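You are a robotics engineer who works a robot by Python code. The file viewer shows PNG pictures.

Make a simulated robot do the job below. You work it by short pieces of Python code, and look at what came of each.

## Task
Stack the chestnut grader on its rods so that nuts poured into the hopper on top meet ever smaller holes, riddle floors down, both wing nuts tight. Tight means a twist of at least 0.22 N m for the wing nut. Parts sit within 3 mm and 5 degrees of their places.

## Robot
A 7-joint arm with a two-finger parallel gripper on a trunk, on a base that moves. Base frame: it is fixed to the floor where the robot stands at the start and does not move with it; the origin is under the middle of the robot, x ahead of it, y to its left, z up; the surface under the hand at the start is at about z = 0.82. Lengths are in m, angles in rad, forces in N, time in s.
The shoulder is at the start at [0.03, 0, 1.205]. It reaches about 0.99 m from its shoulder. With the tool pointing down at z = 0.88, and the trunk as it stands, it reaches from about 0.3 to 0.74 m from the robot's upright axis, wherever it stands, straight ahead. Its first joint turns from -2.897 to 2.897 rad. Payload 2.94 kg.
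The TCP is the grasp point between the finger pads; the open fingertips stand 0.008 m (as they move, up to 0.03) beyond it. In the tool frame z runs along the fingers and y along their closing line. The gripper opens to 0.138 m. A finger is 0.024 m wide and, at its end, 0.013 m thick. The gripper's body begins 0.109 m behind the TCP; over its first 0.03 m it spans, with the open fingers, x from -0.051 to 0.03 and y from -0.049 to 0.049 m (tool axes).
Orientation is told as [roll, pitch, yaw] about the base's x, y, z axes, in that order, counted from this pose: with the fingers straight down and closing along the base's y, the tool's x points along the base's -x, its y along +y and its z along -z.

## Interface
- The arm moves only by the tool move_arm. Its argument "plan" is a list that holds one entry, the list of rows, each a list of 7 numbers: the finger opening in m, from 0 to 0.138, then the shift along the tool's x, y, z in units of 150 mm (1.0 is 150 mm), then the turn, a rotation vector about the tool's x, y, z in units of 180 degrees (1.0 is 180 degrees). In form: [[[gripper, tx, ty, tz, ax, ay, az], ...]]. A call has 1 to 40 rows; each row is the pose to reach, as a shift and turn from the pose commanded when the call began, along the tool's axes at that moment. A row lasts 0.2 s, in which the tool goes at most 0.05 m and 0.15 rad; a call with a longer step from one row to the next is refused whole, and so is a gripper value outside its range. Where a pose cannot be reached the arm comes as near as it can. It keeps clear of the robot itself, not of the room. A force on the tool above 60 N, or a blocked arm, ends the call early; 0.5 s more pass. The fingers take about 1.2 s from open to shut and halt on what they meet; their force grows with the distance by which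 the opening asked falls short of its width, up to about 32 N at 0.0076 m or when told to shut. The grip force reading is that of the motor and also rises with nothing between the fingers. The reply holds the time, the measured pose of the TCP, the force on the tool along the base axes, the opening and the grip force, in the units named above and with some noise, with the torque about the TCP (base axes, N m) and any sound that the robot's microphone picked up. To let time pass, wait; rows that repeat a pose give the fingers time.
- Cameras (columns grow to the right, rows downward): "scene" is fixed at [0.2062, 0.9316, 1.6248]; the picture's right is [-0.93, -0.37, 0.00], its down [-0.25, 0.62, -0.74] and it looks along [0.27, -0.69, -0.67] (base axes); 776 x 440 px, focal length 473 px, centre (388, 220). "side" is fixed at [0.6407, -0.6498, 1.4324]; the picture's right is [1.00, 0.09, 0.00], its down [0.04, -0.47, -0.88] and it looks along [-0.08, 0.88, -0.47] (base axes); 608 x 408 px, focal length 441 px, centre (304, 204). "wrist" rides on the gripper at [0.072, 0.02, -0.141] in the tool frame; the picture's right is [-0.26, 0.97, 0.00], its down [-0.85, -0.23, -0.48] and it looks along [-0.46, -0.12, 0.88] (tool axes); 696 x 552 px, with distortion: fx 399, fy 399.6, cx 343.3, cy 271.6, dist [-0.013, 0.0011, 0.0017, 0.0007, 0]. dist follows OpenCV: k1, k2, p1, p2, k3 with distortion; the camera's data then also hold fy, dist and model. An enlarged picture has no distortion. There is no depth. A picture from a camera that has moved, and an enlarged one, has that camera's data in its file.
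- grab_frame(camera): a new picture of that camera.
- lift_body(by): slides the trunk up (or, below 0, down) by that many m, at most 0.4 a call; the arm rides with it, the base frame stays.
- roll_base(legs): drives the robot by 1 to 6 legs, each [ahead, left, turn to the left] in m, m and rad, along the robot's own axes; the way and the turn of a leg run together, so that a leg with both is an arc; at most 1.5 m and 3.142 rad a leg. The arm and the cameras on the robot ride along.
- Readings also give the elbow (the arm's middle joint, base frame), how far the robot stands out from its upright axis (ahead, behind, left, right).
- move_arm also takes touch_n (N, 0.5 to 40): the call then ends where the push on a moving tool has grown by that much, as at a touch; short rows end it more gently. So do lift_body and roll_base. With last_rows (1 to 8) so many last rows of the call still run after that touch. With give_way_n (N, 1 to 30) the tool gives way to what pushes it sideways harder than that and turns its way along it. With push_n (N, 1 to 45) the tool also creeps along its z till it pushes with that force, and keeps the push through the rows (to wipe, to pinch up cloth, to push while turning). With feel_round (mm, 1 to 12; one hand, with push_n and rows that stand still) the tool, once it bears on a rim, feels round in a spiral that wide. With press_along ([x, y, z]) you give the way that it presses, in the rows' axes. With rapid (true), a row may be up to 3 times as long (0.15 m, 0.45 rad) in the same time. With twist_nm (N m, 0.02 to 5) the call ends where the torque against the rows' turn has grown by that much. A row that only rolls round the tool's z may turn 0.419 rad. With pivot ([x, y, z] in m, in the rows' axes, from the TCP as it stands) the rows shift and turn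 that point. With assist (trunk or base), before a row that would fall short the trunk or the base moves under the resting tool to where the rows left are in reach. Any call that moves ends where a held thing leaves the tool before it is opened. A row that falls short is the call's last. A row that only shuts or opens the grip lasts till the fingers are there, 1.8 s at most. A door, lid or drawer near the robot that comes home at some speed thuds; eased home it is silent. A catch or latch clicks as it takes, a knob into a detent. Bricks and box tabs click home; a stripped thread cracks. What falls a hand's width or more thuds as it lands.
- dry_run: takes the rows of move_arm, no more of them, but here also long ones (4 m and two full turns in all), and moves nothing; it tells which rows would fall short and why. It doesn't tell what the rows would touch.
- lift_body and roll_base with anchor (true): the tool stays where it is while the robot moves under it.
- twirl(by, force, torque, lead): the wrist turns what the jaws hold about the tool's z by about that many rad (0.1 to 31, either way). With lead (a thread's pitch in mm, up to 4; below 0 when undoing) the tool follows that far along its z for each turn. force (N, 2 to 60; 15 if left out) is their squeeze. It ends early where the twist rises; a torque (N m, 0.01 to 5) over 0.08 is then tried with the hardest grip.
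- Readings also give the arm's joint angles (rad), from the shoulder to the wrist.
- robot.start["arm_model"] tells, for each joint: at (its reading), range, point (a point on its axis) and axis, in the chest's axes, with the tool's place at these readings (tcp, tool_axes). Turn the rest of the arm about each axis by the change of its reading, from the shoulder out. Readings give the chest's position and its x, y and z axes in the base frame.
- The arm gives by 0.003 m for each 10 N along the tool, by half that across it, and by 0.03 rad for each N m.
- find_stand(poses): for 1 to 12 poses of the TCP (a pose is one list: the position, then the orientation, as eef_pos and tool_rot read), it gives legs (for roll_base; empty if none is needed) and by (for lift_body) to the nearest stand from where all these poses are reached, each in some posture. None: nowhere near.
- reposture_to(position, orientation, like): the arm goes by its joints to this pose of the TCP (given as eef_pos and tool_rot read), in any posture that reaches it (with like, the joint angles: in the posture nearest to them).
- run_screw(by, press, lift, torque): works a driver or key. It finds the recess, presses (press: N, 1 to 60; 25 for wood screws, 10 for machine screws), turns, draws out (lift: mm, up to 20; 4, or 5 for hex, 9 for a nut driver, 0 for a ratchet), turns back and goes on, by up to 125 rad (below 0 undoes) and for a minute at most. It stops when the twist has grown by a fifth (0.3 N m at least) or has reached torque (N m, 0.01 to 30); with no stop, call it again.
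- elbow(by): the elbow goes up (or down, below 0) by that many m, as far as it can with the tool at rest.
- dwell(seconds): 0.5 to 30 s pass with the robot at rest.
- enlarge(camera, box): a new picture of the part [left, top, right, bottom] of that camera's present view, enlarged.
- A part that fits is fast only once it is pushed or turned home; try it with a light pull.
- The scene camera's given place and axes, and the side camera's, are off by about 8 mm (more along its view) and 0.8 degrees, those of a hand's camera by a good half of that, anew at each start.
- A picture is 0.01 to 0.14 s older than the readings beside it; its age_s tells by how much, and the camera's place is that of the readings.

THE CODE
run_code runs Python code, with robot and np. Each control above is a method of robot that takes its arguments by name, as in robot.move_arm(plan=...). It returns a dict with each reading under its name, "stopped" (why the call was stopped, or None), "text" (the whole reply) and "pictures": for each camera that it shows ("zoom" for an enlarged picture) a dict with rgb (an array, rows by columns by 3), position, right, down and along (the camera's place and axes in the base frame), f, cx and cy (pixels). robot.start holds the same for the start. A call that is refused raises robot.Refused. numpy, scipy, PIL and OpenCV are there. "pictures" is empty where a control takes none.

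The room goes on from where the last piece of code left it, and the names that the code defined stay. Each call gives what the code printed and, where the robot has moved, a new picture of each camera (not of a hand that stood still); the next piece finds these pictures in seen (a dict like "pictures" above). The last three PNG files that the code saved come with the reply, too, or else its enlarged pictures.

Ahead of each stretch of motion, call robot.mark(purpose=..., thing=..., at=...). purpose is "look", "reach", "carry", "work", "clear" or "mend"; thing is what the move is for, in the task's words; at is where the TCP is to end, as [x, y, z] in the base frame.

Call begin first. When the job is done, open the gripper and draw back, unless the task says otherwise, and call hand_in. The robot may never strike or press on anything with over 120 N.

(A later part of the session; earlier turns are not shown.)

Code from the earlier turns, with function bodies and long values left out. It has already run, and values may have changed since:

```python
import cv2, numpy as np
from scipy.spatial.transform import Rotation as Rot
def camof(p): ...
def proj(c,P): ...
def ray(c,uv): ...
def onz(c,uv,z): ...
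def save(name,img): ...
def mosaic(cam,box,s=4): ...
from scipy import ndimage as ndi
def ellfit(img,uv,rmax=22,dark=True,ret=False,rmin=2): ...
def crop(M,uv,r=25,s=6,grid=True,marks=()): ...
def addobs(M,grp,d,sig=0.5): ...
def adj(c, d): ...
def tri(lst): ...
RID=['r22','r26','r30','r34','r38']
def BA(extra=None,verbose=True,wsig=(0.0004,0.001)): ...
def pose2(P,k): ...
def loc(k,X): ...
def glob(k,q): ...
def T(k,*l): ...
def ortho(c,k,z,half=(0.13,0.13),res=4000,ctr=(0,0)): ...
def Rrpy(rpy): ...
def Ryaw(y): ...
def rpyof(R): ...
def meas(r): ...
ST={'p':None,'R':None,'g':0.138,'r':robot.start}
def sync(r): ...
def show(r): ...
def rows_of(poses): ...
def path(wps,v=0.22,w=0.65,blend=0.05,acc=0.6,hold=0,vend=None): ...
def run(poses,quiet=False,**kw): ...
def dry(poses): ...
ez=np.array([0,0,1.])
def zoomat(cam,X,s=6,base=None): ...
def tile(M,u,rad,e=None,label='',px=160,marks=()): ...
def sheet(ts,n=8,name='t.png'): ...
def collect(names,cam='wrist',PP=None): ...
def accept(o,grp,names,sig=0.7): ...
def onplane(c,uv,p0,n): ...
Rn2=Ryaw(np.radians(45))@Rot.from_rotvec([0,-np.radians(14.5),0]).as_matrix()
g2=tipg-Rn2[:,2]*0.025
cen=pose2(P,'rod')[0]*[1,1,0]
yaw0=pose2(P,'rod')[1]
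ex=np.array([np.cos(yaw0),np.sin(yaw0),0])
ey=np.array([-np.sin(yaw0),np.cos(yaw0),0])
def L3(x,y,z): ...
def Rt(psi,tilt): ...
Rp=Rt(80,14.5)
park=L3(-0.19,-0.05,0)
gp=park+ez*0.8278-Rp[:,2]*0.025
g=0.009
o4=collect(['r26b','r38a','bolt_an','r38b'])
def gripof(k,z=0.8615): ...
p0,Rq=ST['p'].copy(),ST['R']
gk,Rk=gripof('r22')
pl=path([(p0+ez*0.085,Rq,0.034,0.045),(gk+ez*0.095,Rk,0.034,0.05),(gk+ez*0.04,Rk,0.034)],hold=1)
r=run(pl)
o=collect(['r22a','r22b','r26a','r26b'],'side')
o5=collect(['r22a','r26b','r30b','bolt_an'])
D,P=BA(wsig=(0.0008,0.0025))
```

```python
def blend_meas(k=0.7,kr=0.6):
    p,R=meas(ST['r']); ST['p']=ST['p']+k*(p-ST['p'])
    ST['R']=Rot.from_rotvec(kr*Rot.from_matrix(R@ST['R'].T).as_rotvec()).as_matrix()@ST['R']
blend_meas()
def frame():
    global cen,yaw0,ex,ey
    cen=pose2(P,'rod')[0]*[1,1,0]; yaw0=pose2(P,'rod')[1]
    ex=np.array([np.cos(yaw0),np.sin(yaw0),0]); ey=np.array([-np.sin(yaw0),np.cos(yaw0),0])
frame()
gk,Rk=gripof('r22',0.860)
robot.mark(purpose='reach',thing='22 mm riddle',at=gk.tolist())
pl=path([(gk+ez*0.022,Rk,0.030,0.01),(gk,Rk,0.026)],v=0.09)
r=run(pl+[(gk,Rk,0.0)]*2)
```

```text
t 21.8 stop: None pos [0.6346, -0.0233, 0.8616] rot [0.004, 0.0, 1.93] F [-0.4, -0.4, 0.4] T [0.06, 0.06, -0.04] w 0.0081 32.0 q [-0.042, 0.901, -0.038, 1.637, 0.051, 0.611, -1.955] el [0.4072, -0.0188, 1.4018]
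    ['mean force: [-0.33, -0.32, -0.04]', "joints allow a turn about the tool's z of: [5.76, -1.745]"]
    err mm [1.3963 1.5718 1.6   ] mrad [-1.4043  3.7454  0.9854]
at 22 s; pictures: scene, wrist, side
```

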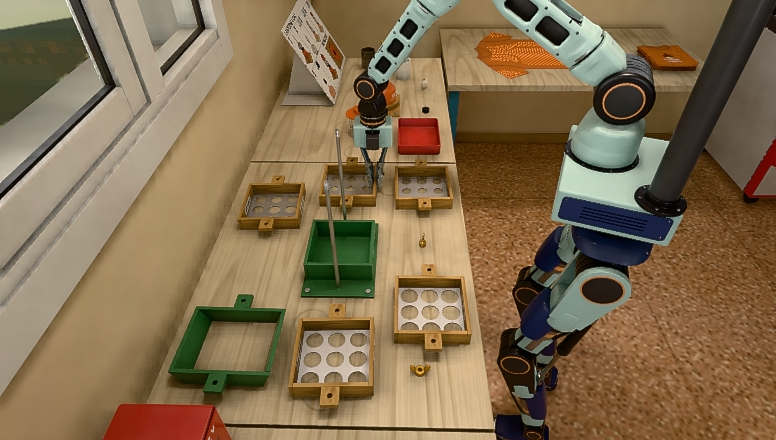

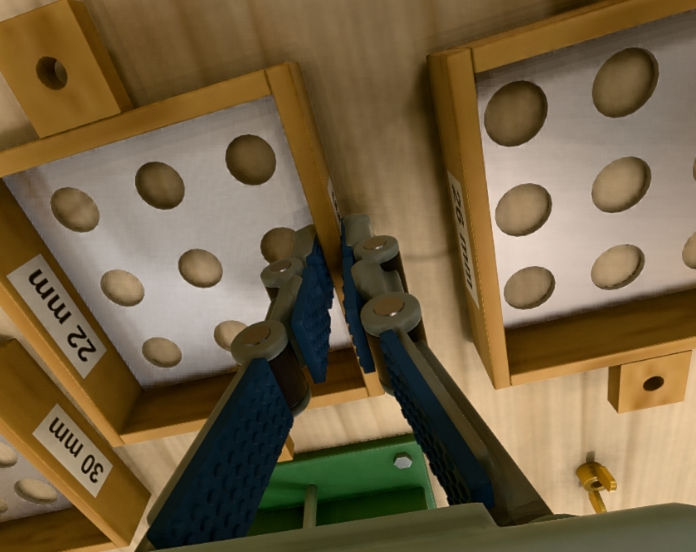

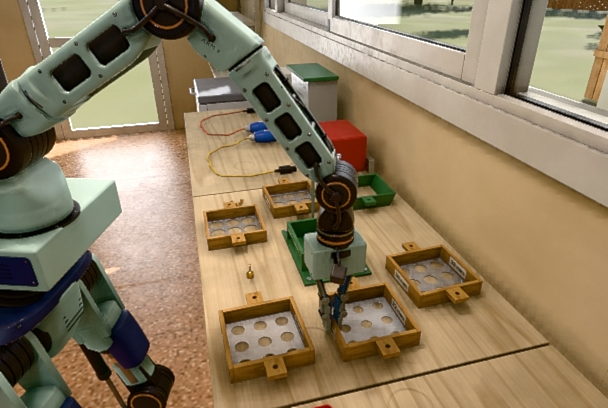

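```python
def clear_rods(pl,Xrel,Rrel,hx=0.075,h=0.036):
    """least distance from held frame (pose rel. to tool) and hand to the rods"""
    best=(9,None); bh=(9,None)
    pts=np.array([[*P[n][:2],z] for n in('roda','rodb') for z in np.linspace(0.84,P['roda'][2],60)])
    def bd(q,lo,hi): return np.linalg.norm(np.maximum(np.maximum(np.array(lo)-q,q-np.array(hi)),0),axis=1).min()-0.004
    prev=(ST['p'],ST['R'])
    for i,(p,R,g) in enumerate(pl):
        for t in(0.33,0.66,1):
            pp=prev[0]+(p-prev[0])*t; q=(pts-pp)@R
            d=min(bd(q,[-.016,-.03-g/2,-.11],[.016,.03+g/2,.026]),bd(q,[-.052,-.05,-.2],[.032,.05,-.105]),bd(q,[.03,-.01,-.175],[.1,.05,-.125]),bd(q,[-.05,-.05,-.32],[.05,.05,-.18]))
            if d<bh[0]: bh=(round(d,4),i)
            if Xrel is not None:
                q=(q-Xrel)@Rrel
                d=min(bd(q,[-hx,-.075,-h],[hx,.075,0]),bd(q,[-.016,-.109,-.012],[.016,.109,0]))
                if d<best[0]: best=(round(d,4),i)
        prev=(p,R)
    return best,bh
def held(k):
    c,y,L=pose2(P,k); return ST['R'].T@(c-ST['p']),ST['R'].T@Rot.from_euler('z',y).as_matrix()
def toolfor(c,Rw,Xrel,Rrel):
    R=Rw@Rrel.T; return c-R@Xrel,R
o=collect(['r22a']); hole0=(o['r22a'][1]-[o['r22a'][0]['cx'],o['r22a'][0]['cy']])/o['r22a'][0]['f']; print(hole0)
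Xrel,Rrel=held('r22'); ZT=P['roda'][2]
Rg=Rot.from_euler('z',yaw0).as_matrix()
hp,hR=toolfor(cen+ez*(ZT+0.021),Rg,Xrel,Rrel)
pl=path([(gk*[1,1,0]+ez*1.185,Rk,0,0.07),(hp*[1,1,0]+ez*1.185,hR,0,0.028),(hp,hR,0)],v=0.2,hold=2); dry(pl); print(clear_rods(pl,Xrel,Rrel))
robot.mark(purpose='carry',thing='22 mm riddle',at=hp.tolist())
r=run(pl)
```

```text
[-0.7406 -0.5038]
21 every row is in reach
((np.float64(0.005), 20), (np.float64(0.0546), 13))
t 26.1 stop: None pos [0.5376, 0.2244, 1.1404] rot [0.002, -0.005, 1.929] F [0.0, 0.0, -2.0] T [-0.06, 0.12, -0.01] w 0.0081 31.9 q [-0.469, 0.391, 0.08, 1.604, -0.03, 1.148, -1.372] el [0.2592, 0.0485, 1.5263]
    ['mean force: [0.21, -0.49, -2.58]', "joints allow a turn about the tool's z of: [5.236, -1.745]"]
    err mm [1.2069 0.4268 1.7132] mrad [3.9906 3.616  5.0474]
at 26 s; pictures: scene, wrist, side, t.png
```

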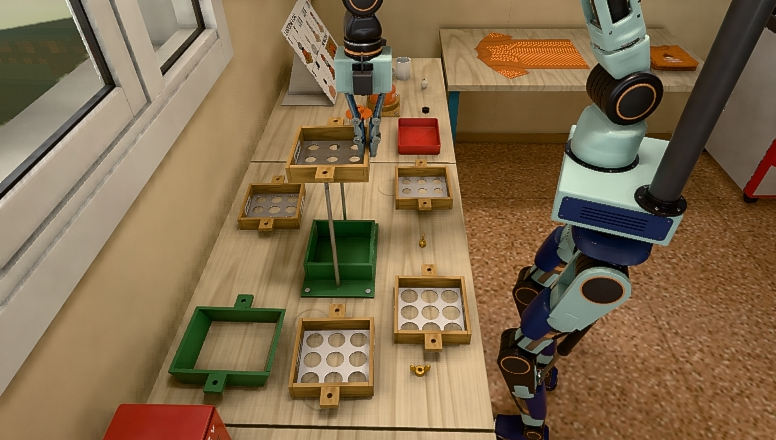

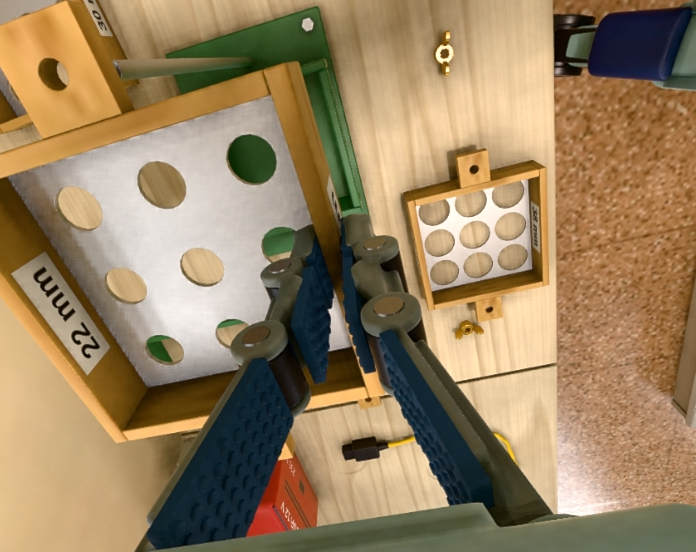

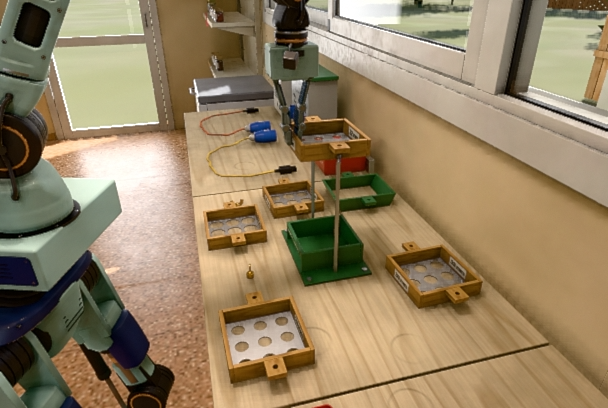

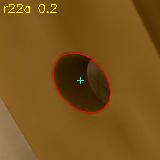

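```python
def measure_held(Xrel,Rrel,wrist=True):
    p,R=ST['p'],ST['R']; c=p+R@Xrel; Rw=R@Rrel
    PP={'ha':c-Rw[:,1]*0.09185,'hb':c+Rw[:,1]*0.09185}; ts=[]; out={}; Ms={}
    for n in PP:
        l=[]
        for cam in('scene','side'):
            M=zoomat(cam,PP[n],6,base=robot.start['pictures'][cam]); cA=adj(M,D[cam]); u=proj(cA,PP[n])[0]
            rr=0.005*M['f']/((PP[n]-M['C'])@M['R'][2])
            g=M['img'].astype(float).mean(2); gs=ndi.gaussian_filter(g,rr*0.25)-ndi.gaussian_filter(g,rr*1.2)
            yy,xx=np.mgrid[:g.shape[0],:g.shape[1]]; gs[np.hypot(xx-u[0],yy-u[1])>rr*1.2]=999
            i=np.unravel_index(np.argmin(gs),g.shape); 
            sq=abs(ray(cA,u)[0][2]); Ms_=dict(img=cv2.resize(M['img'],None,fx=1,fy=1/sq,interpolation=cv2.INTER_CUBIC)); k=Ms_['img'].shape[0]/g.shape[0]
            cc,e,res=ellfit(Ms_['img'],(i[1],(i[0]+.5)*k-.5),rr*1.45,ret=True,rmin=rr*0.3)
            ts.append(tile(Ms_,cc,rr*2.5,e,'%s %s %.1f'%(n,cam,res),px=200)); cc=np.array([cc[0],(cc[1]+.5)/k-.5]); l.append((cA,cc)); Ms[n,cam]=(cA,cc)
        out[n]=tri(l); print(n,'rel. rod tip (local mm)',np.round((out[n]-P['rod'+n[1]])@np.array([ex,ey,ez]).T*1000,2),'res',[np.round(proj(c_,out[n])[0]-u_,1).tolist() for c_,u_ in l])
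    print('spacing',np.linalg.norm(out['ha']-out['hb'])); sheet(ts,4); return out,Ms
H,Ms=measure_held(Xrel,Rrel)
Mw=zoomat('wrist',H['ha'],2); cw=adj(Mw,D['wm']); u=proj(cw,H['ha'])[0]; c1,e,_=ellfit(Mw['img'],u,48,ret=True,rmin=12); h1=(c1-[Mw['cx'],Mw['cy']])/Mw['f']; print(h1,h1-hole0,c1-u)
save('a.png',np.hstack([cv2.resize(Ms['hb','scene'][0]['img'],None,fx=408/440,fy=408/440),Ms['ha','side'][0]['img']]))
```

```text
ha rel. rod tip (local mm) [ 1.19 -0.43 18.83] res [[-0.0, -0.0], [-0.0, 0.0]]
hb rel. rod tip (local mm) [ 0.01 -0.39 19.5 ] res [[0.1, 0.1], [0.1, -0.0]]
spacing 0.18375725267282397
[-0.7354 -0.501 ] [0.0052 0.0028] [-7.3474 -1.5811]
at 26 s; pictures: t.png, a.png
```

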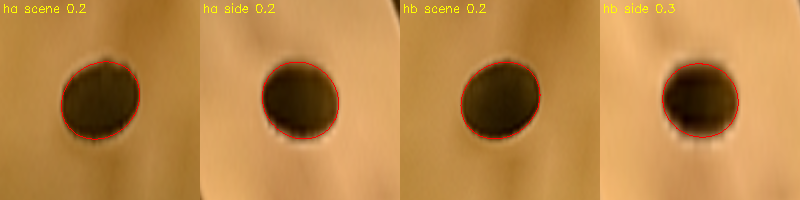

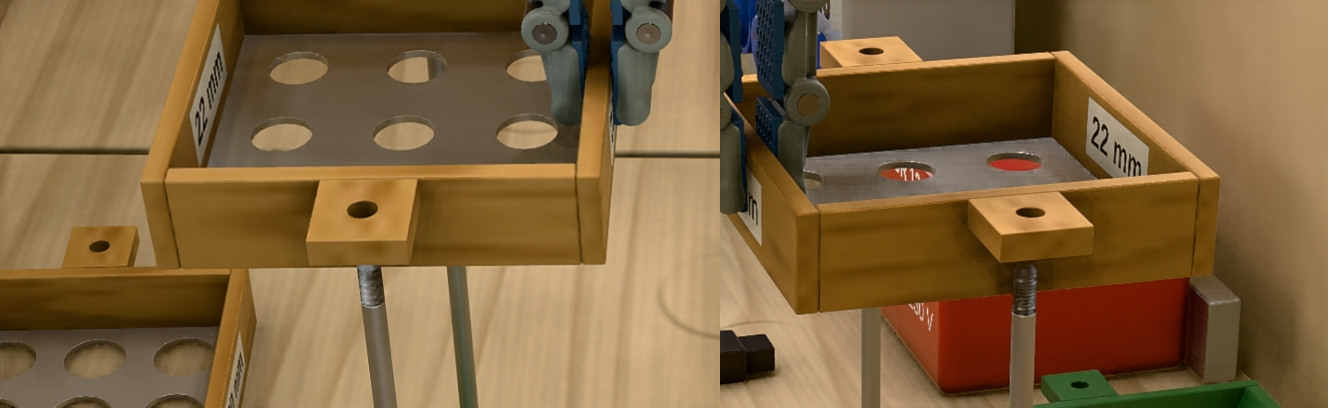

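```python
def trimmed(H,sag=0.016):
    """tool pose that puts the holes on the rod axes at the present height"""
    c=(H['ha']+H['hb'])/2; d=H['hb']-H['ha']; dy=yaw0-np.arctan2(-d[0],d[1]); rx=-np.arcsin(d[2]/np.linalg.norm(d))
    Q=Rot.from_rotvec(ez*dy+ex*rx-ey*sag).as_matrix()
    return cen+ez*c[2]+Q@(ST['p']-c),Q@ST['R'],c[2]
def thread_on(H,sag,ztop,thing,touch=4.0):
    p,R,zc=trimmed(H,sag); g=ST['g']; dz=zc-ZT
    robot.mark(purpose='carry',thing=thing,at=(p-ez*(zc-ztop)).tolist())
    zs=list(np.arange(0.002,dz+0.001,0.004))
    r=run([(p-ez*z,R,g) for z in zs],touch_n=touch)
    return r,p,R,zc
r,tp,tR,zc=thread_on(H,0.016,0.9155,'22 mm riddle')
```

```text
t 27.5 stop: None pos [0.5361, 0.2236, 1.1194] rot [-0.013, 0.006, 1.921] F [1.1, 0.6, -2.1] T [-0.02, 0.15, 0.08] w 0.0081 31.6 q [-0.48, 0.398, 0.079, 1.656, -0.044, 1.077, -1.349] el [0.2578, 0.0496, 1.5227]
    ["joints allow a turn about the tool's z of: [5.236, -1.745]"]
    err mm [ 0.6265 -0.972  -0.1416] mrad [-3.3446  1.989   3.4823]
at 28 s; pictures: scene, wrist, side
```

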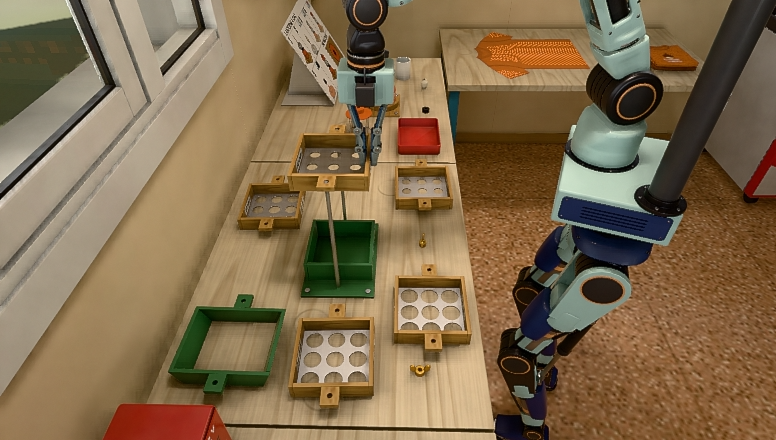

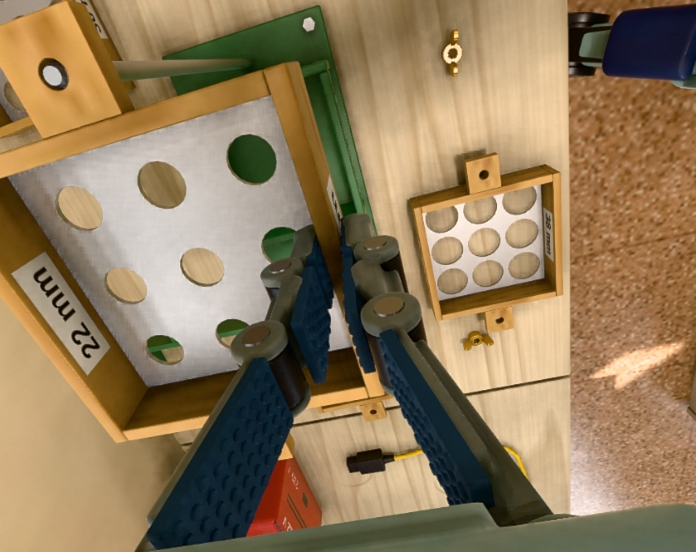

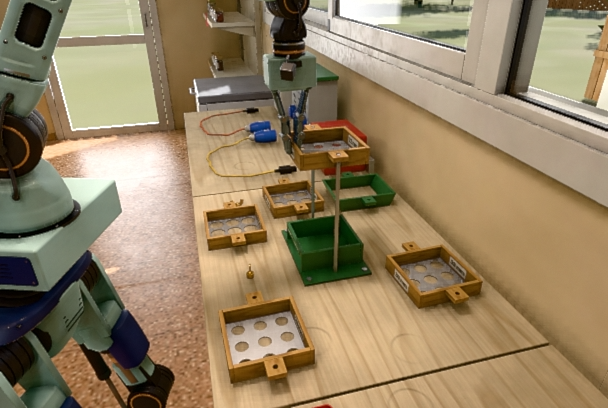

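```python
def slide(tp,tR,zc,ztop,v=0.1):
    g=ST['g']; seat=tp-ez*(zc-ztop)
    r=ST['r']
    if ST['p'][2]-seat[2]>0.012:
        r=run(path([(seat+ez*0.005,tR,g)],v=v,acc=0.5))
    if r['stopped']: return r
    z0=ST['p'][2]-seat[2]
    return run([(seat+ez*z,tR,g) for z in np.arange(z0-0.0025,-0.0065,-0.0025)],touch_n=4.0)
r=slide(tp,tR,zc,0.9155)
```

```text
t 30.4 stop: None pos [0.5348, 0.2247, 0.9258] rot [-0.013, 0.006, 1.92] F [1.1, 0.5, -2.1] T [-0.04, 0.16, 0.02] w 0.0081 32.0 q [-0.499, 0.705, 0.054, 1.792, -0.072, 0.634, -1.321] el [0.3319, 0.0951, 1.4578]
    ["joints allow a turn about the tool's z of: [5.236, -2.443]"]
    err mm [-0.6735  0.128   2.12  ] mrad [-3.3436  1.9907  2.4823]
t 31.8 stop: stopped in row 4: the force on the tool changed by as much as was asked; the commanded pose now lies on the row's line, as far along as the tool got pos [0.5354, 0.2245, 0.9207] rot [-0.015, 0.006, 1.92] F [0.1, -1.2, -1.1] T [0.0, 0.11, -0.02] w 0.0081 32.4 q [-0.517, 0.717, 0.033, 1.792, -0.051, 0.618, -1.339] el [0.3319, 0.1021, 1.4504]
    ["joints allow a turn about the tool's z of: [5.236, -2.443]", "stopped in row 4: the force on the tool changed by as much as was asked; the commanded pose now lies on the row's line, as far along as the tool got"]
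    err mm [-0.0735 -0.072   7.02  ] mrad [-2.6617  0.1105  2.4918]
at 32 s; pictures: scene, wrist, side
```

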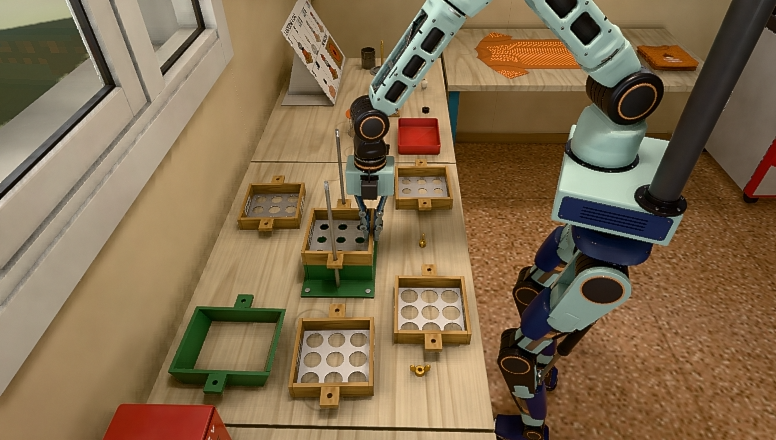

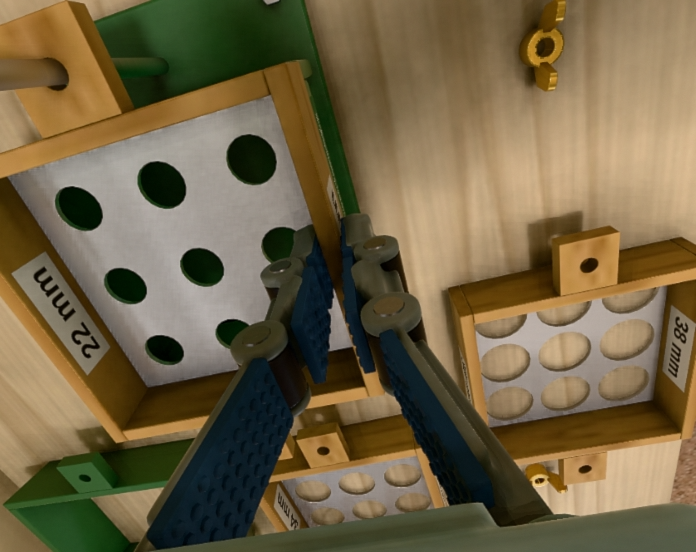

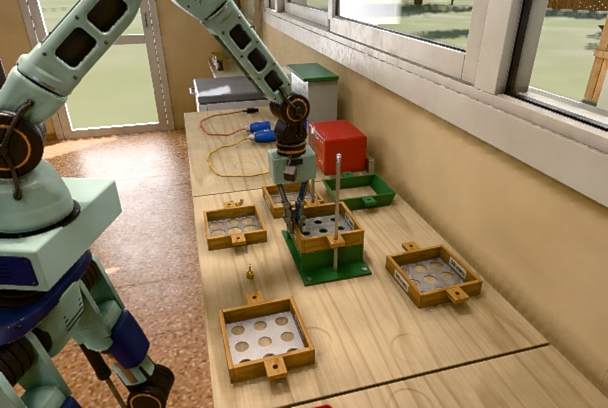

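```python
ST['p']=np.array([tp[0],tp[1],ST['p'][2]-0.0005]); ST['R']=tR
def run(poses,quiet=False,**kw):
    assert len(poses)<=40,len(poses)
    r=robot.move_arm(plan=[rows_of(poses)],**kw)
    if r['stopped']:
        p,R=meas(r); best=(9,None,None); prev=(ST['p'],ST['R'])
        for q,Rq,g in poses:
            dR=Rot.from_matrix(prev[1].T@Rq).as_rotvec()
            for t in np.linspace(0,1,41):
                pp=prev[0]+(q-prev[0])*t; RR=prev[1]@Rot.from_rotvec(dR*t).as_matrix()
                d=np.linalg.norm(pp-p)**2+(0.1*Rot.from_matrix(RR.T@R).magnitude())**2
                if d<best[0]: best=(d,pp,RR)
            prev=(q,Rq)
        ST['p'],ST['R'],ST['r'],ST['g']=best[1],best[2],r,poses[-1][2]
    else: ST['p'],ST['R'],ST['g']=np.array(poses[-1][0],float),poses[-1][1],poses[-1][2]; ST['r']=r
    if not quiet:
        show(r); p,R=meas(r); print('    err mm',(p-ST['p'])*1000,'mrad',Rot.from_matrix(R@ST['R'].T).as_rotvec()*1000)
    return r
def seam(z,s=4):
    a=zoomat('scene',L3(0,0.075,z),s,base=robot.start['pictures']['scene']); b=zoomat('side',L3(0,-0.075,z),s,base=robot.start['pictures']['side'])
    save('a.png',np.hstack([cv2.resize(a['img'],None,fx=408/440,fy=408/440),b['img']]))
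seam(0.89,5)
o6=collect(['r38a','r38b','r34a','hopa'])
```

```text
at 32 s; pictures: a.png, t.png
```

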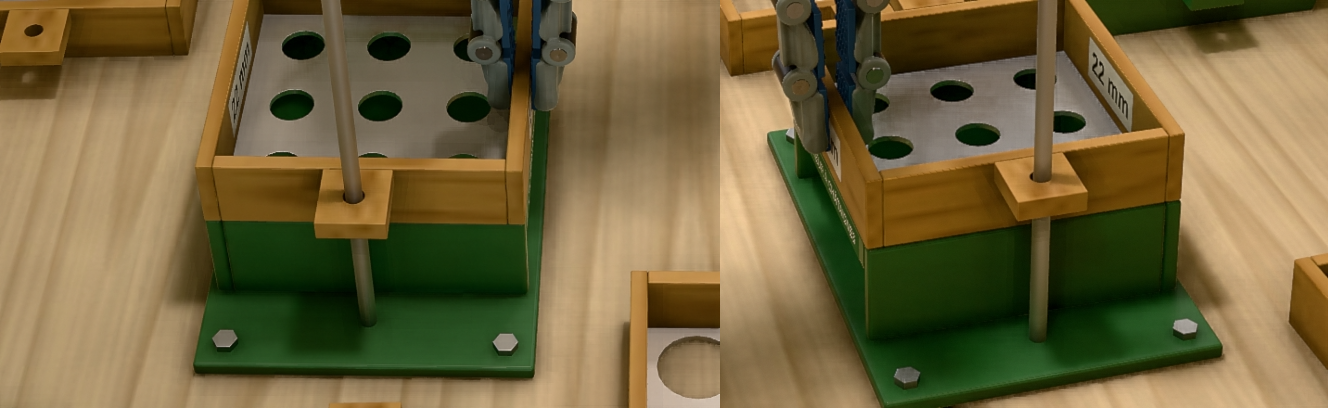

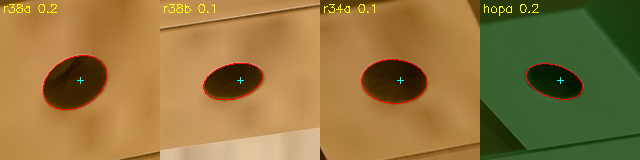

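```python
accept(o6,'w6',['r38a','r38b','r34a','hopa'],0.8)
def still(k):
    out={}
    for cam in('scene','side'):
        o=collect([k+'a',k+'b'],cam); out[cam]={n:np.round(v[1]-v[4],1).tolist() for n,v in o.items()}
    o=collect([k+'a',k+'b']); out['wrist']={n:np.round(v[1]-v[4],1).tolist() for n,v in o.items()}
    print(out); return o
def release(thing):
    p0,Rq=ST['p'].copy(),ST['R']
    robot.mark(purpose='clear',thing=thing,at=(p0+ez*0.05).tolist())
    run([(p0,Rq,0.030)],quiet=True); return p0,Rq
gk,Rk=gripof('r26',0.859)
p0,Rq=ST['p'].copy(),ST['R']
W=[(p0+ez*0.075,Rq,0.030,0.04),(gk+ez*0.105,Rk,0.032,0.05),(gk+ez*0.04,Rk,0.032)]
pl=path(W,hold=1); dry(pl); print(clear_rods(pl,None,None))
release('22 mm riddle')
robot.mark(purpose='reach',thing='26 mm riddle',at=gk.tolist())
r=run(path(W,hold=1)); o7=still('r26')
```

```text
14 every row is in reach
((9, None), (np.float64(0.0411), 0))
t 35.4 stop: None pos [0.4444, -0.0875, 0.9001] rot [0.003, 0.005, 1.949] F [-0.6, 0.6, -0.4] T [0.01, 0.0, -0.01] w 0.0315 0.0 q [0.161, 0.539, 0.002, 2.32, -0.023, 0.284, -2.087] el [0.3171, -0.0654, 1.4973]
    ["joints allow a turn about the tool's z of: [6.283, -1.92]"]
    err mm [ 0.8389 -0.1954  1.1   ] mrad [-5.7543  0.9423  0.2064]
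{'scene': {'r26a': [-0.2, -0.2], 'r26b': [-0.1, -0.2]}, 'side': {'r26a': [0.2, -0.1], 'r26b': [0.1, -0.1]}, 'wrist': {'r26a': [3.5, 1.9], 'r26b': [-5.6, -0.4]}}
at 35 s; pictures: scene, wrist, side, t.png
```

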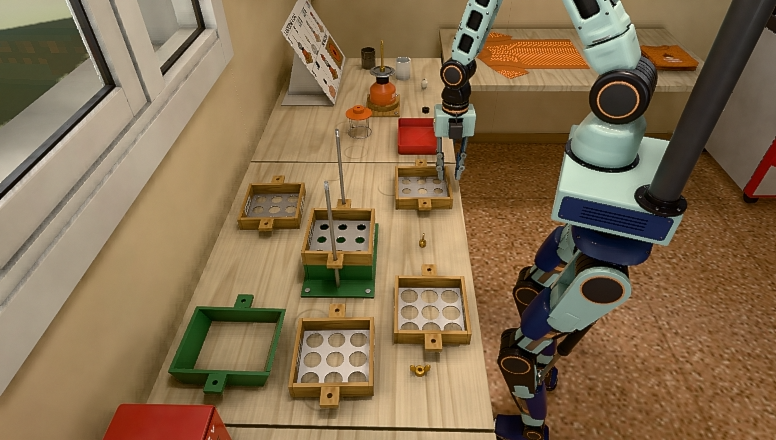

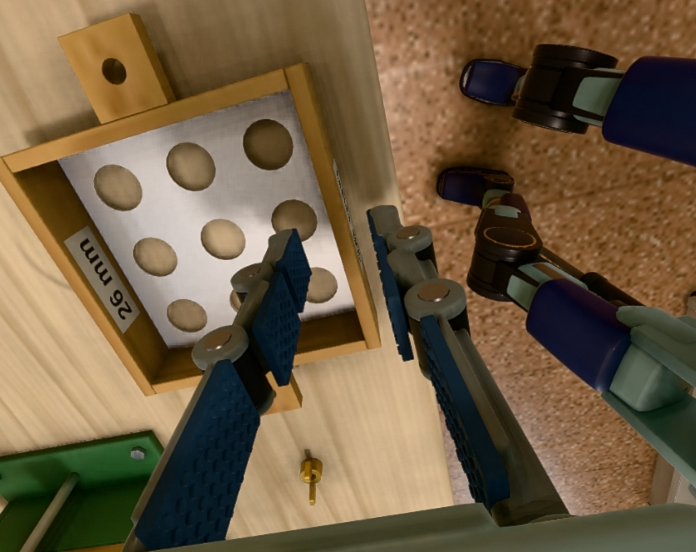

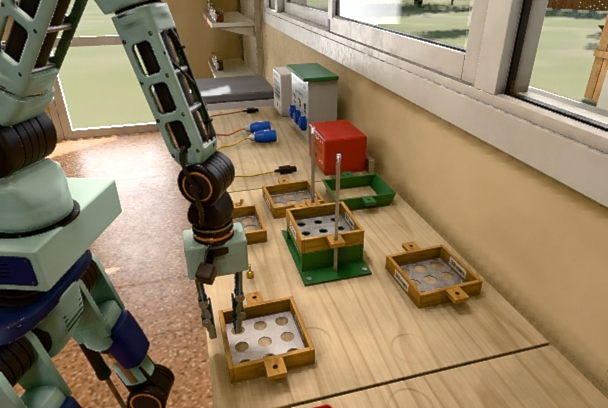

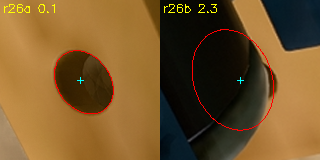

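```python
accept(o7,'w7',['r26a'],0.8)
def pick(k,thing):
    blend_meas(0.5,0.4); gk,Rk=gripof(k,0.8595)
    robot.mark(purpose='reach',thing=thing,at=gk.tolist())
    pl=path([(gk+ez*0.022,Rk,0.029,0.01),(gk,Rk,0.026)],v=0.09)
    return run(pl+[(gk,Rk,0.0)]*2)
def hover_pose(Xrel,Rrel,sag=0.016):
    hp,hR=toolfor(cen+ez*(ZT+0.021),Rot.from_euler('z',yaw0).as_matrix(),Xrel,Rrel)
    return hp,Rot.from_rotvec(-ey*sag).as_matrix()@hR
r=pick('r26','26 mm riddle')
assert 0.005<r['gripper_width']<0.011
Xrel,Rrel=held('r26'); hp,hR=hover_pose(Xrel,Rrel); gk,Rk=ST['p'].copy(),ST['R']
pl=path([(gk+ez*0.08,Rk,0,0.05),(L3(-0.175,-0.13,1.188),hR,0,0.07),(hp*[1,1,0]+ez*1.188,hR,0,0.03),(hp,hR,0)],v=0.2,hold=2); dry(pl); cl=clear_rods(pl[:-4],Xrel,Rrel); print(cl)
assert cl[0][0]>0.008
robot.mark(purpose='carry',thing='26 mm riddle',at=hp.tolist())
r=run(pl); H,Ms=measure_held(Xrel,Rrel)
```

```text
t 37.8 stop: None pos [0.4451, -0.0866, 0.8585] rot [-0.001, -0.002, 1.949] F [0.0, 0.0, 0.5] T [0.24, 0.11, 0.04] w 0.0079 31.9 q [0.18, 0.661, 0.014, 2.3, -0.03, 0.18, -2.089] el [0.3501, -0.0734, 1.4703]
    ['mean force: [0.09, -0.08, 0.41]', "joints allow a turn about the tool's z of: [6.283, -2.094]"]
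    err mm [ 1.5389  0.7046 -1.    ] mrad [ 2.2279 -0.1911  0.2129]
20 every row is in reach
((np.float64(0.0156), 15), (np.float64(0.0846), 15))
t 41.9 stop: None pos [0.5356, 0.2241, 1.138] rot [-0.012, -0.001, 1.93] F [0.0, 0.0, -2.2] T [-0.04, 0.17, -0.01] w 0.0079 32.1 q [-0.332, 0.393, 0.264, 1.627, -0.113, 1.126, -1.306] el [0.2587, 0.0316, 1.528]
    ['mean force: [-0.19, 0.34, -2.4]', "joints allow a turn about the tool's z of: [5.236, -2.443]"]
    err mm [-0.7931  0.1268 -0.19  ] mrad [-0.4576  4.0976  6.0444]
ha rel. rod tip (local mm) [ 0.25  1.07 20.67] res [[-0.0, -0.0], [-0.0, 0.0]]
hb rel. rod tip (local mm) [-1.12  1.02 20.32] res [[-0.1, -0.0], [-0.1, 0.0]]
spacing 0.18366368432923474
at 42 s; pictures: scene, wrist, side, t.png
```

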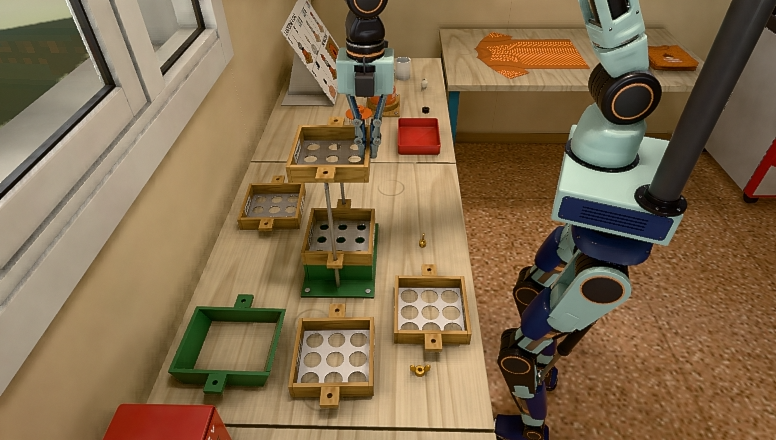

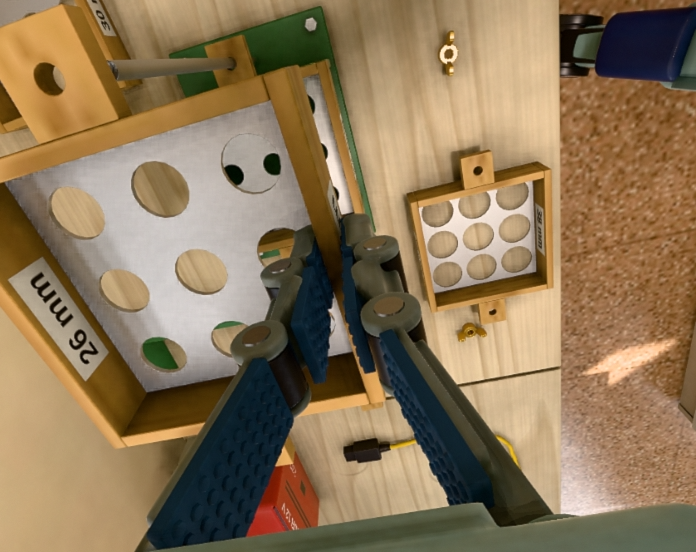

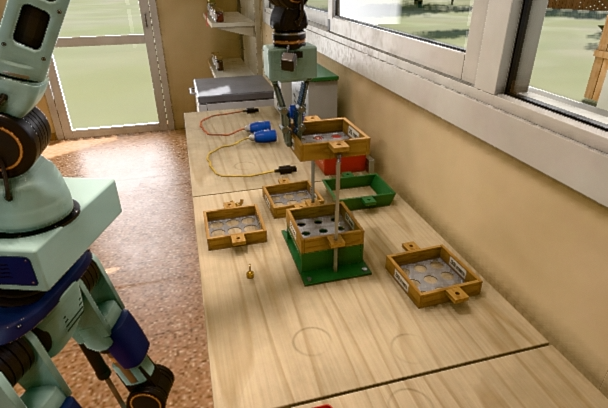

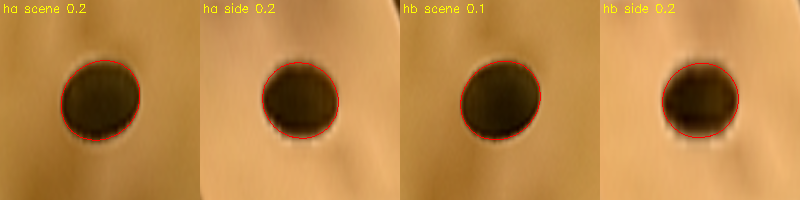

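```python
ztop=0.9155+0.036
r,tp,tR,zc=thread_on(H,0.0,ztop,'26 mm riddle')
if not r['stopped']:
    r=slide(tp,tR,zc,ztop); print('seat vs expected mm',(ST['p'][2]-(tp[2]-zc+ztop))*1000)
seam(0.92,5)
```

```text
t 43.2 stop: None pos [0.5365, 0.2239, 1.1204] rot [-0.014, 0.001, 1.922] F [-0.3, -0.5, -1.9] T [-0.05, 0.2, 0.04] w 0.0079 31.9 q [-0.333, 0.408, 0.26, 1.656, -0.12, 1.079, -1.293] el [0.2636, 0.0338, 1.524]
    ["joints allow a turn about the tool's z of: [5.236, -2.443]"]
    err mm [-0.4799  0.2719  0.2115] mrad [-3.4454  0.8685  5.4952]
t 45.8 stop: None pos [0.5368, 0.224, 0.9593] rot [-0.014, 0.0, 1.922] F [-0.1, 1.2, -2.1] T [-0.06, 0.13, -0.02] w 0.0079 32.1 q [-0.384, 0.651, 0.197, 1.789, -0.19, 0.707, -1.236] el [0.3315, 0.066, 1.4711]
    ["joints allow a turn about the tool's z of: [5.236, -2.443]"]
    err mm [-0.1799  0.3719  0.3026] mrad [-2.5055  1.21    5.4962]
t 47.1 stop: stopped in row 4: the force on the tool changed by as much as was asked; the commanded pose now lies on the row's line, as far along as the tool got pos [0.5371, 0.2241, 0.9526] rot [-0.016, 0.0, 1.922] F [0.1, -1.1, -2.2] T [-0.05, 0.12, 0.03] w 0.0079 31.7 q [-0.384, 0.661, 0.195, 1.791, -0.194, 0.693, -1.236] el [0.3273, 0.0711, 1.4663]
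    ["joints allow a turn about the tool's z of: [5.236, -2.443]", "stopped in row 4: the force on the tool changed by as much as was asked; the commanded pose now lies on the row's line, as far along as the tool got"]
    err mm [ 0.1201  0.4719 -0.0224] mrad [-1.8226 -0.6698  5.4943]
seat vs expected mm -1.375000000000015
at 47 s; pictures: scene, wrist, side, a.png
```

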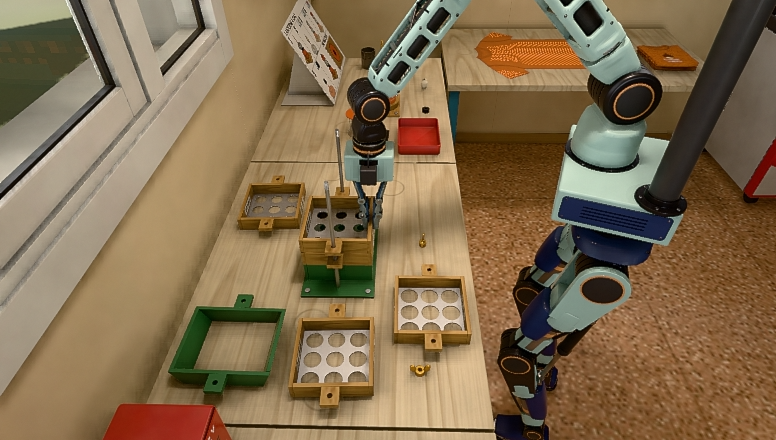

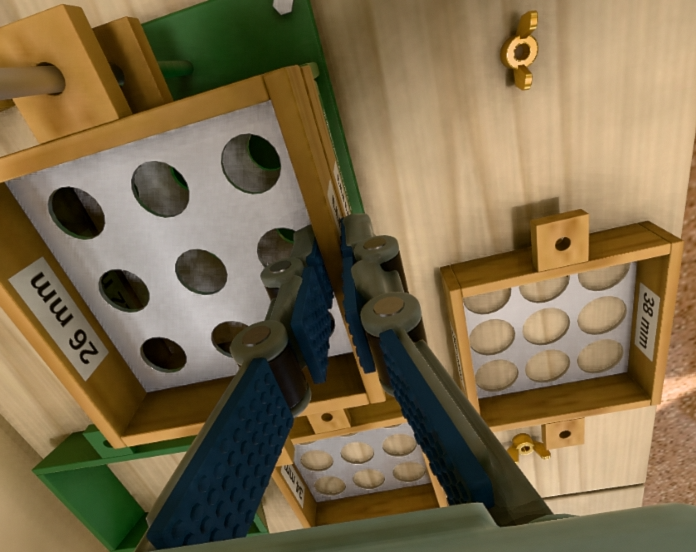

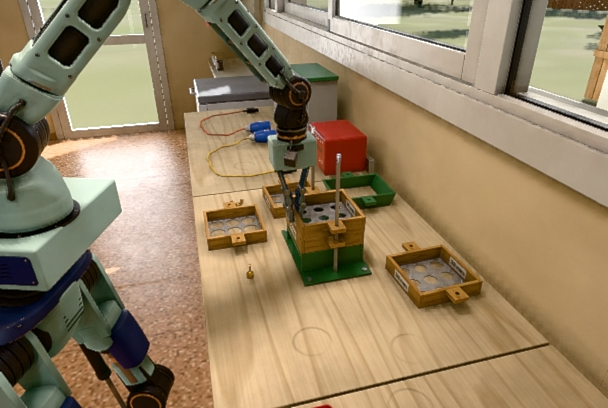

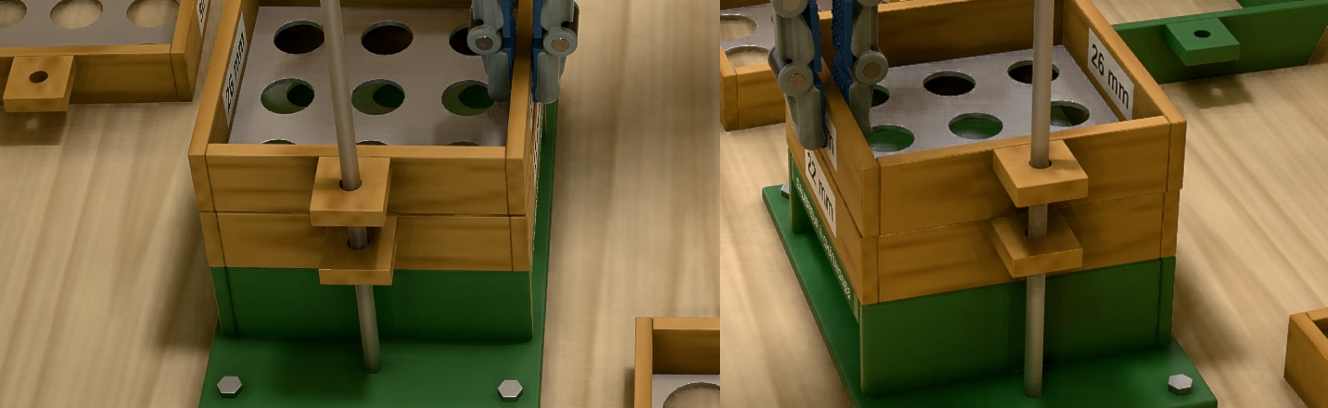

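```python
o8=collect(['r38a','r34a']); accept(o8,'w8',['r38a','r34a'],0.8)
gk,Rk=gripof('r30',0.8595); print(loc('rod',gk))
p0,Rq=ST['p'].copy(),ST['R']
W=[(p0+ez*0.065,Rq,0.030,0.03),(L3(-0.115,-0.20,1.0),Rk,0.032,0.09),(gk+ez*0.10-ey*0.02,Rk,0.032,0.05),(gk+ez*0.04,Rk,0.032)]
pl=path(W,hold=1); dry(pl+[(gk,Rk,0.03)]); cl=clear_rods(pl,None,None); print(cl)
assert cl[1][0]>0.025
release('26 mm riddle')
robot.mark(purpose='reach',thing='30 mm riddle',at=gk.tolist())
r=run(path(W,hold=1)); o9=still('r30')
```

```text
[[ 0.1267 -0.1767  0.8595]]
17 every row is in reach
((9, None), (np.float64(0.0301), 3))
t 51.4 stop: None pos [0.7827, 0.1289, 0.8998] rot [-0.001, -0.003, 1.974] F [-0.5, -0.5, 0.2] T [-0.01, -0.02, 0.0] w 0.0318 0.1 q [-0.169, 1.319, 0.202, 0.62, -0.208, 1.213, -1.681] el [0.4568, 0.0348, 1.2632]
    ["joints allow a turn about the tool's z of: [4.887, -1.396]"]
    err mm [-0.0783  2.3871  0.3   ] mrad [3.1524 0.2504 4.3888]
{'scene': {'r30a': [-0.1, 0.0], 'r30b': [-0.0, 0.1]}, 'side': {'r30a': [0.0, 0.2], 'r30b': [3.9, 2.6]}, 'wrist': {'r30a': [-4.6, 5.2], 'r30b': [-9.1, 6.5]}}
at 51 s; pictures: scene, wrist, side, t.png
```

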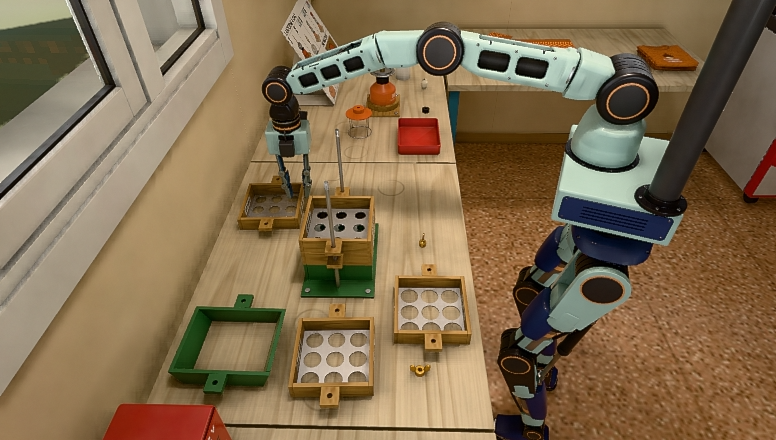

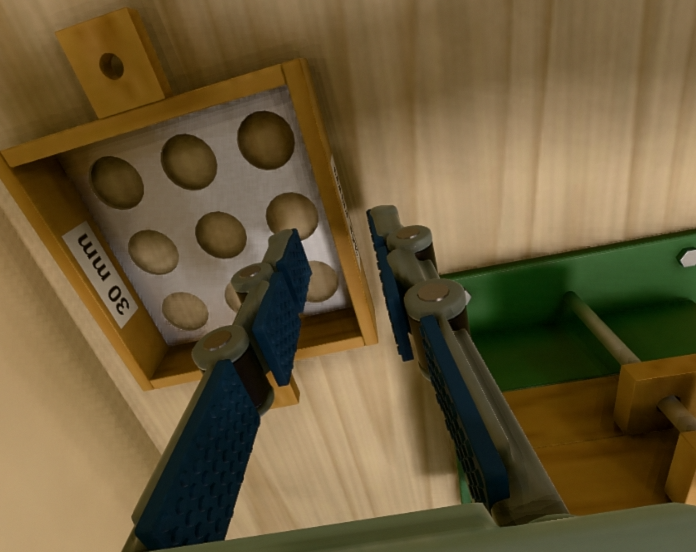

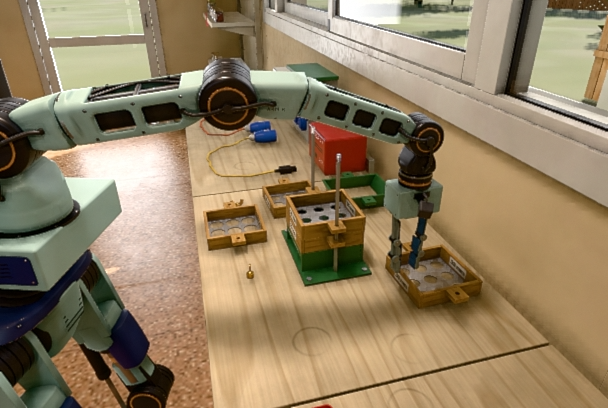

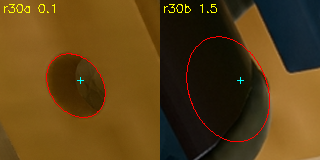

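```python
accept(o9,'w9',['r30a'],0.8)
r=pick('r30','30 mm riddle')
assert 0.005<r['gripper_width']<0.011
Xrel,Rrel=held('r30'); hp,hR=hover_pose(Xrel,Rrel); gk,Rk=ST['p'].copy(),ST['R']
pl=path([(gk+ez*0.09,Rk,0,0.05),(L3(0.07,-0.165,1.19),hR,0,0.07),(hp*[1,1,0]+ez*1.19,hR,0,0.03),(hp,hR,0)],v=0.2,hold=2)
t=robot.dry_run(plan=[rows_of(pl)])['text']; cl=clear_rods(pl[:-4],Xrel,Rrel); print(t,cl)
assert cl[0][0]>0.008 and cl[1][0]>0.015 and t.startswith('every')
robot.mark(purpose='carry',thing='30 mm riddle',at=hp.tolist())
r=run(pl); H,Ms=measure_held(Xrel,Rrel)
```

```text
t 53.8 stop: None pos [0.7833, 0.1267, 0.8597] rot [0.0, -0.003, 1.972] F [-0.2, 0.3, 0.4] T [0.02, -0.01, -0.02] w 0.0081 31.8 q [-0.171, 1.401, 0.199, 0.571, -0.211, 1.18, -1.686] el [0.4584, 0.0367, 1.2367]
    ['mean force: [-0.4, 0.01, 0.18]', "joints allow a turn about the tool's z of: [4.887, -1.396]"]
    err mm [0.5217 0.1871 0.2   ] mrad [2.7632 1.1683 2.3903]
every row is in reach ((np.float64(0.016), 15), (np.float64(0.0438), 11))
t 58.0 stop: None pos [0.5382, 0.2236, 1.1365] rot [-0.015, 0.001, 1.923] F [-0.1, -0.2, -2.4] T [-0.08, 0.1, 0.0] w 0.0081 32.3 q [-0.321, 0.394, 0.276, 1.627, -0.122, 1.124, -1.297] el [0.2608, 0.0308, 1.5229]
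    ['mean force: [0.28, 0.0, -1.93]', "joints allow a turn about the tool's z of: [5.236, -2.443]"]
    err mm [ 1.8069 -0.3732 -1.6969] mrad [-1.2839  0.593  -0.9581]
ha rel. rod tip (local mm) [ 1.09 -0.77 20.09] res [[-0.1, -0.0], [-0.1, 0.0]]
hb rel. rod tip (local mm) [ 0.47 -0.78 19.38] res [[-0.1, -0.1], [-0.1, 0.1]]
spacing 0.1837045489379657
at 58 s; pictures: scene, wrist, side, t.png
```

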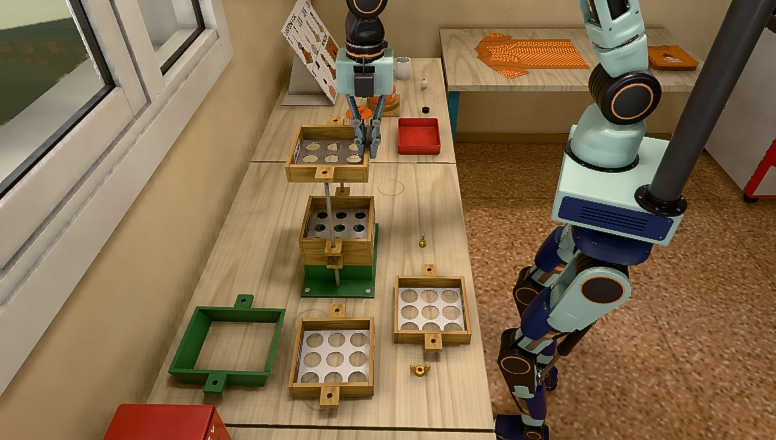

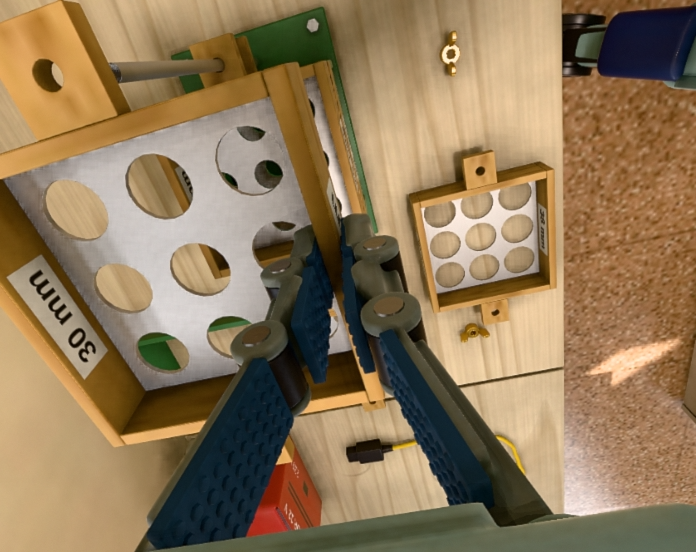

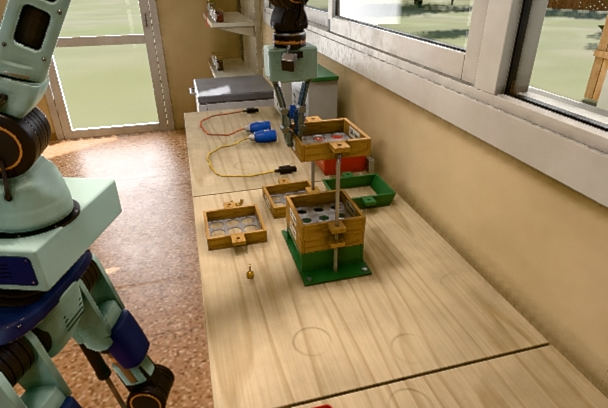

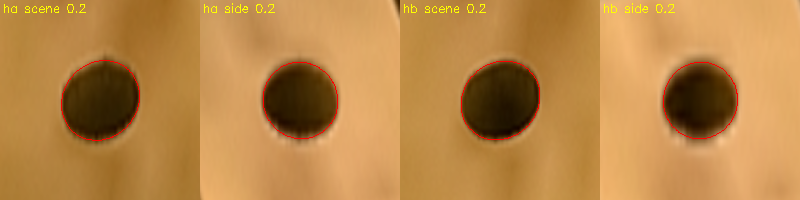

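```python
ztop=0.9155+2*0.0357
r,tp,tR,zc=thread_on(H,0.0,ztop,'30 mm riddle')
if not r['stopped']:
    r=slide(tp,tR,zc,ztop); print('seat vs expected mm',(ST['p'][2]-(tp[2]-zc+ztop))*1000)
seam(0.95,4.5)
```

```text
t 59.3 stop: None pos [0.5355, 0.2242, 1.1195] rot [-0.019, -0.006, 1.927] F [0.5, -0.4, -2.7] T [-0.06, 0.18, -0.02] w 0.0081 31.9 q [-0.318, 0.407, 0.278, 1.663, -0.12, 1.07, -1.295] el [0.2649, 0.032, 1.5222]
    ["joints allow a turn about the tool's z of: [5.236, -2.443]"]
    err mm [ 0.1817 -0.4487 -0.7003] mrad [ 2.9858 -2.1041  6.4057]
t 61.5 stop: None pos [0.5346, 0.2245, 0.9933] rot [-0.019, -0.006, 1.925] F [0.9, 0.4, -1.3] T [-0.04, 0.16, -0.01] w 0.0081 32.1 q [-0.344, 0.585, 0.246, 1.785, -0.188, 0.775, -1.241] el [0.317, 0.0516, 1.4869]
    ["joints allow a turn about the tool's z of: [5.236, -2.443]"]
    err mm [-0.7183 -0.1487 -1.8707] mrad [ 2.9837 -2.1071  4.4057]
t 62.7 stop: stopped in row 4: the force on the tool changed by as much as was asked; the commanded pose now lies on the row's line, as far along as the tool got pos [0.5359, 0.2243, 0.9884] rot [-0.019, -0.006, 1.927] F [-0.5, -0.2, -1.7] T [-0.08, 0.1, 0.01] w 0.0081 31.8 q [-0.344, 0.593, 0.244, 1.787, -0.192, 0.766, -1.239] el [0.3148, 0.0504, 1.483]
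    ["joints allow a turn about the tool's z of: [5.236, -2.443]", "stopped in row 4: the force on the tool changed by as much as was asked; the commanded pose now lies on the row's line, as far along as the tool got"]
    err mm [ 0.5817 -0.3487 -0.0207] mrad [ 2.9858 -2.1041  6.4057]
seat vs expected mm -1.7499999999999183
at 63 s; pictures: scene, wrist, side, a.png
```

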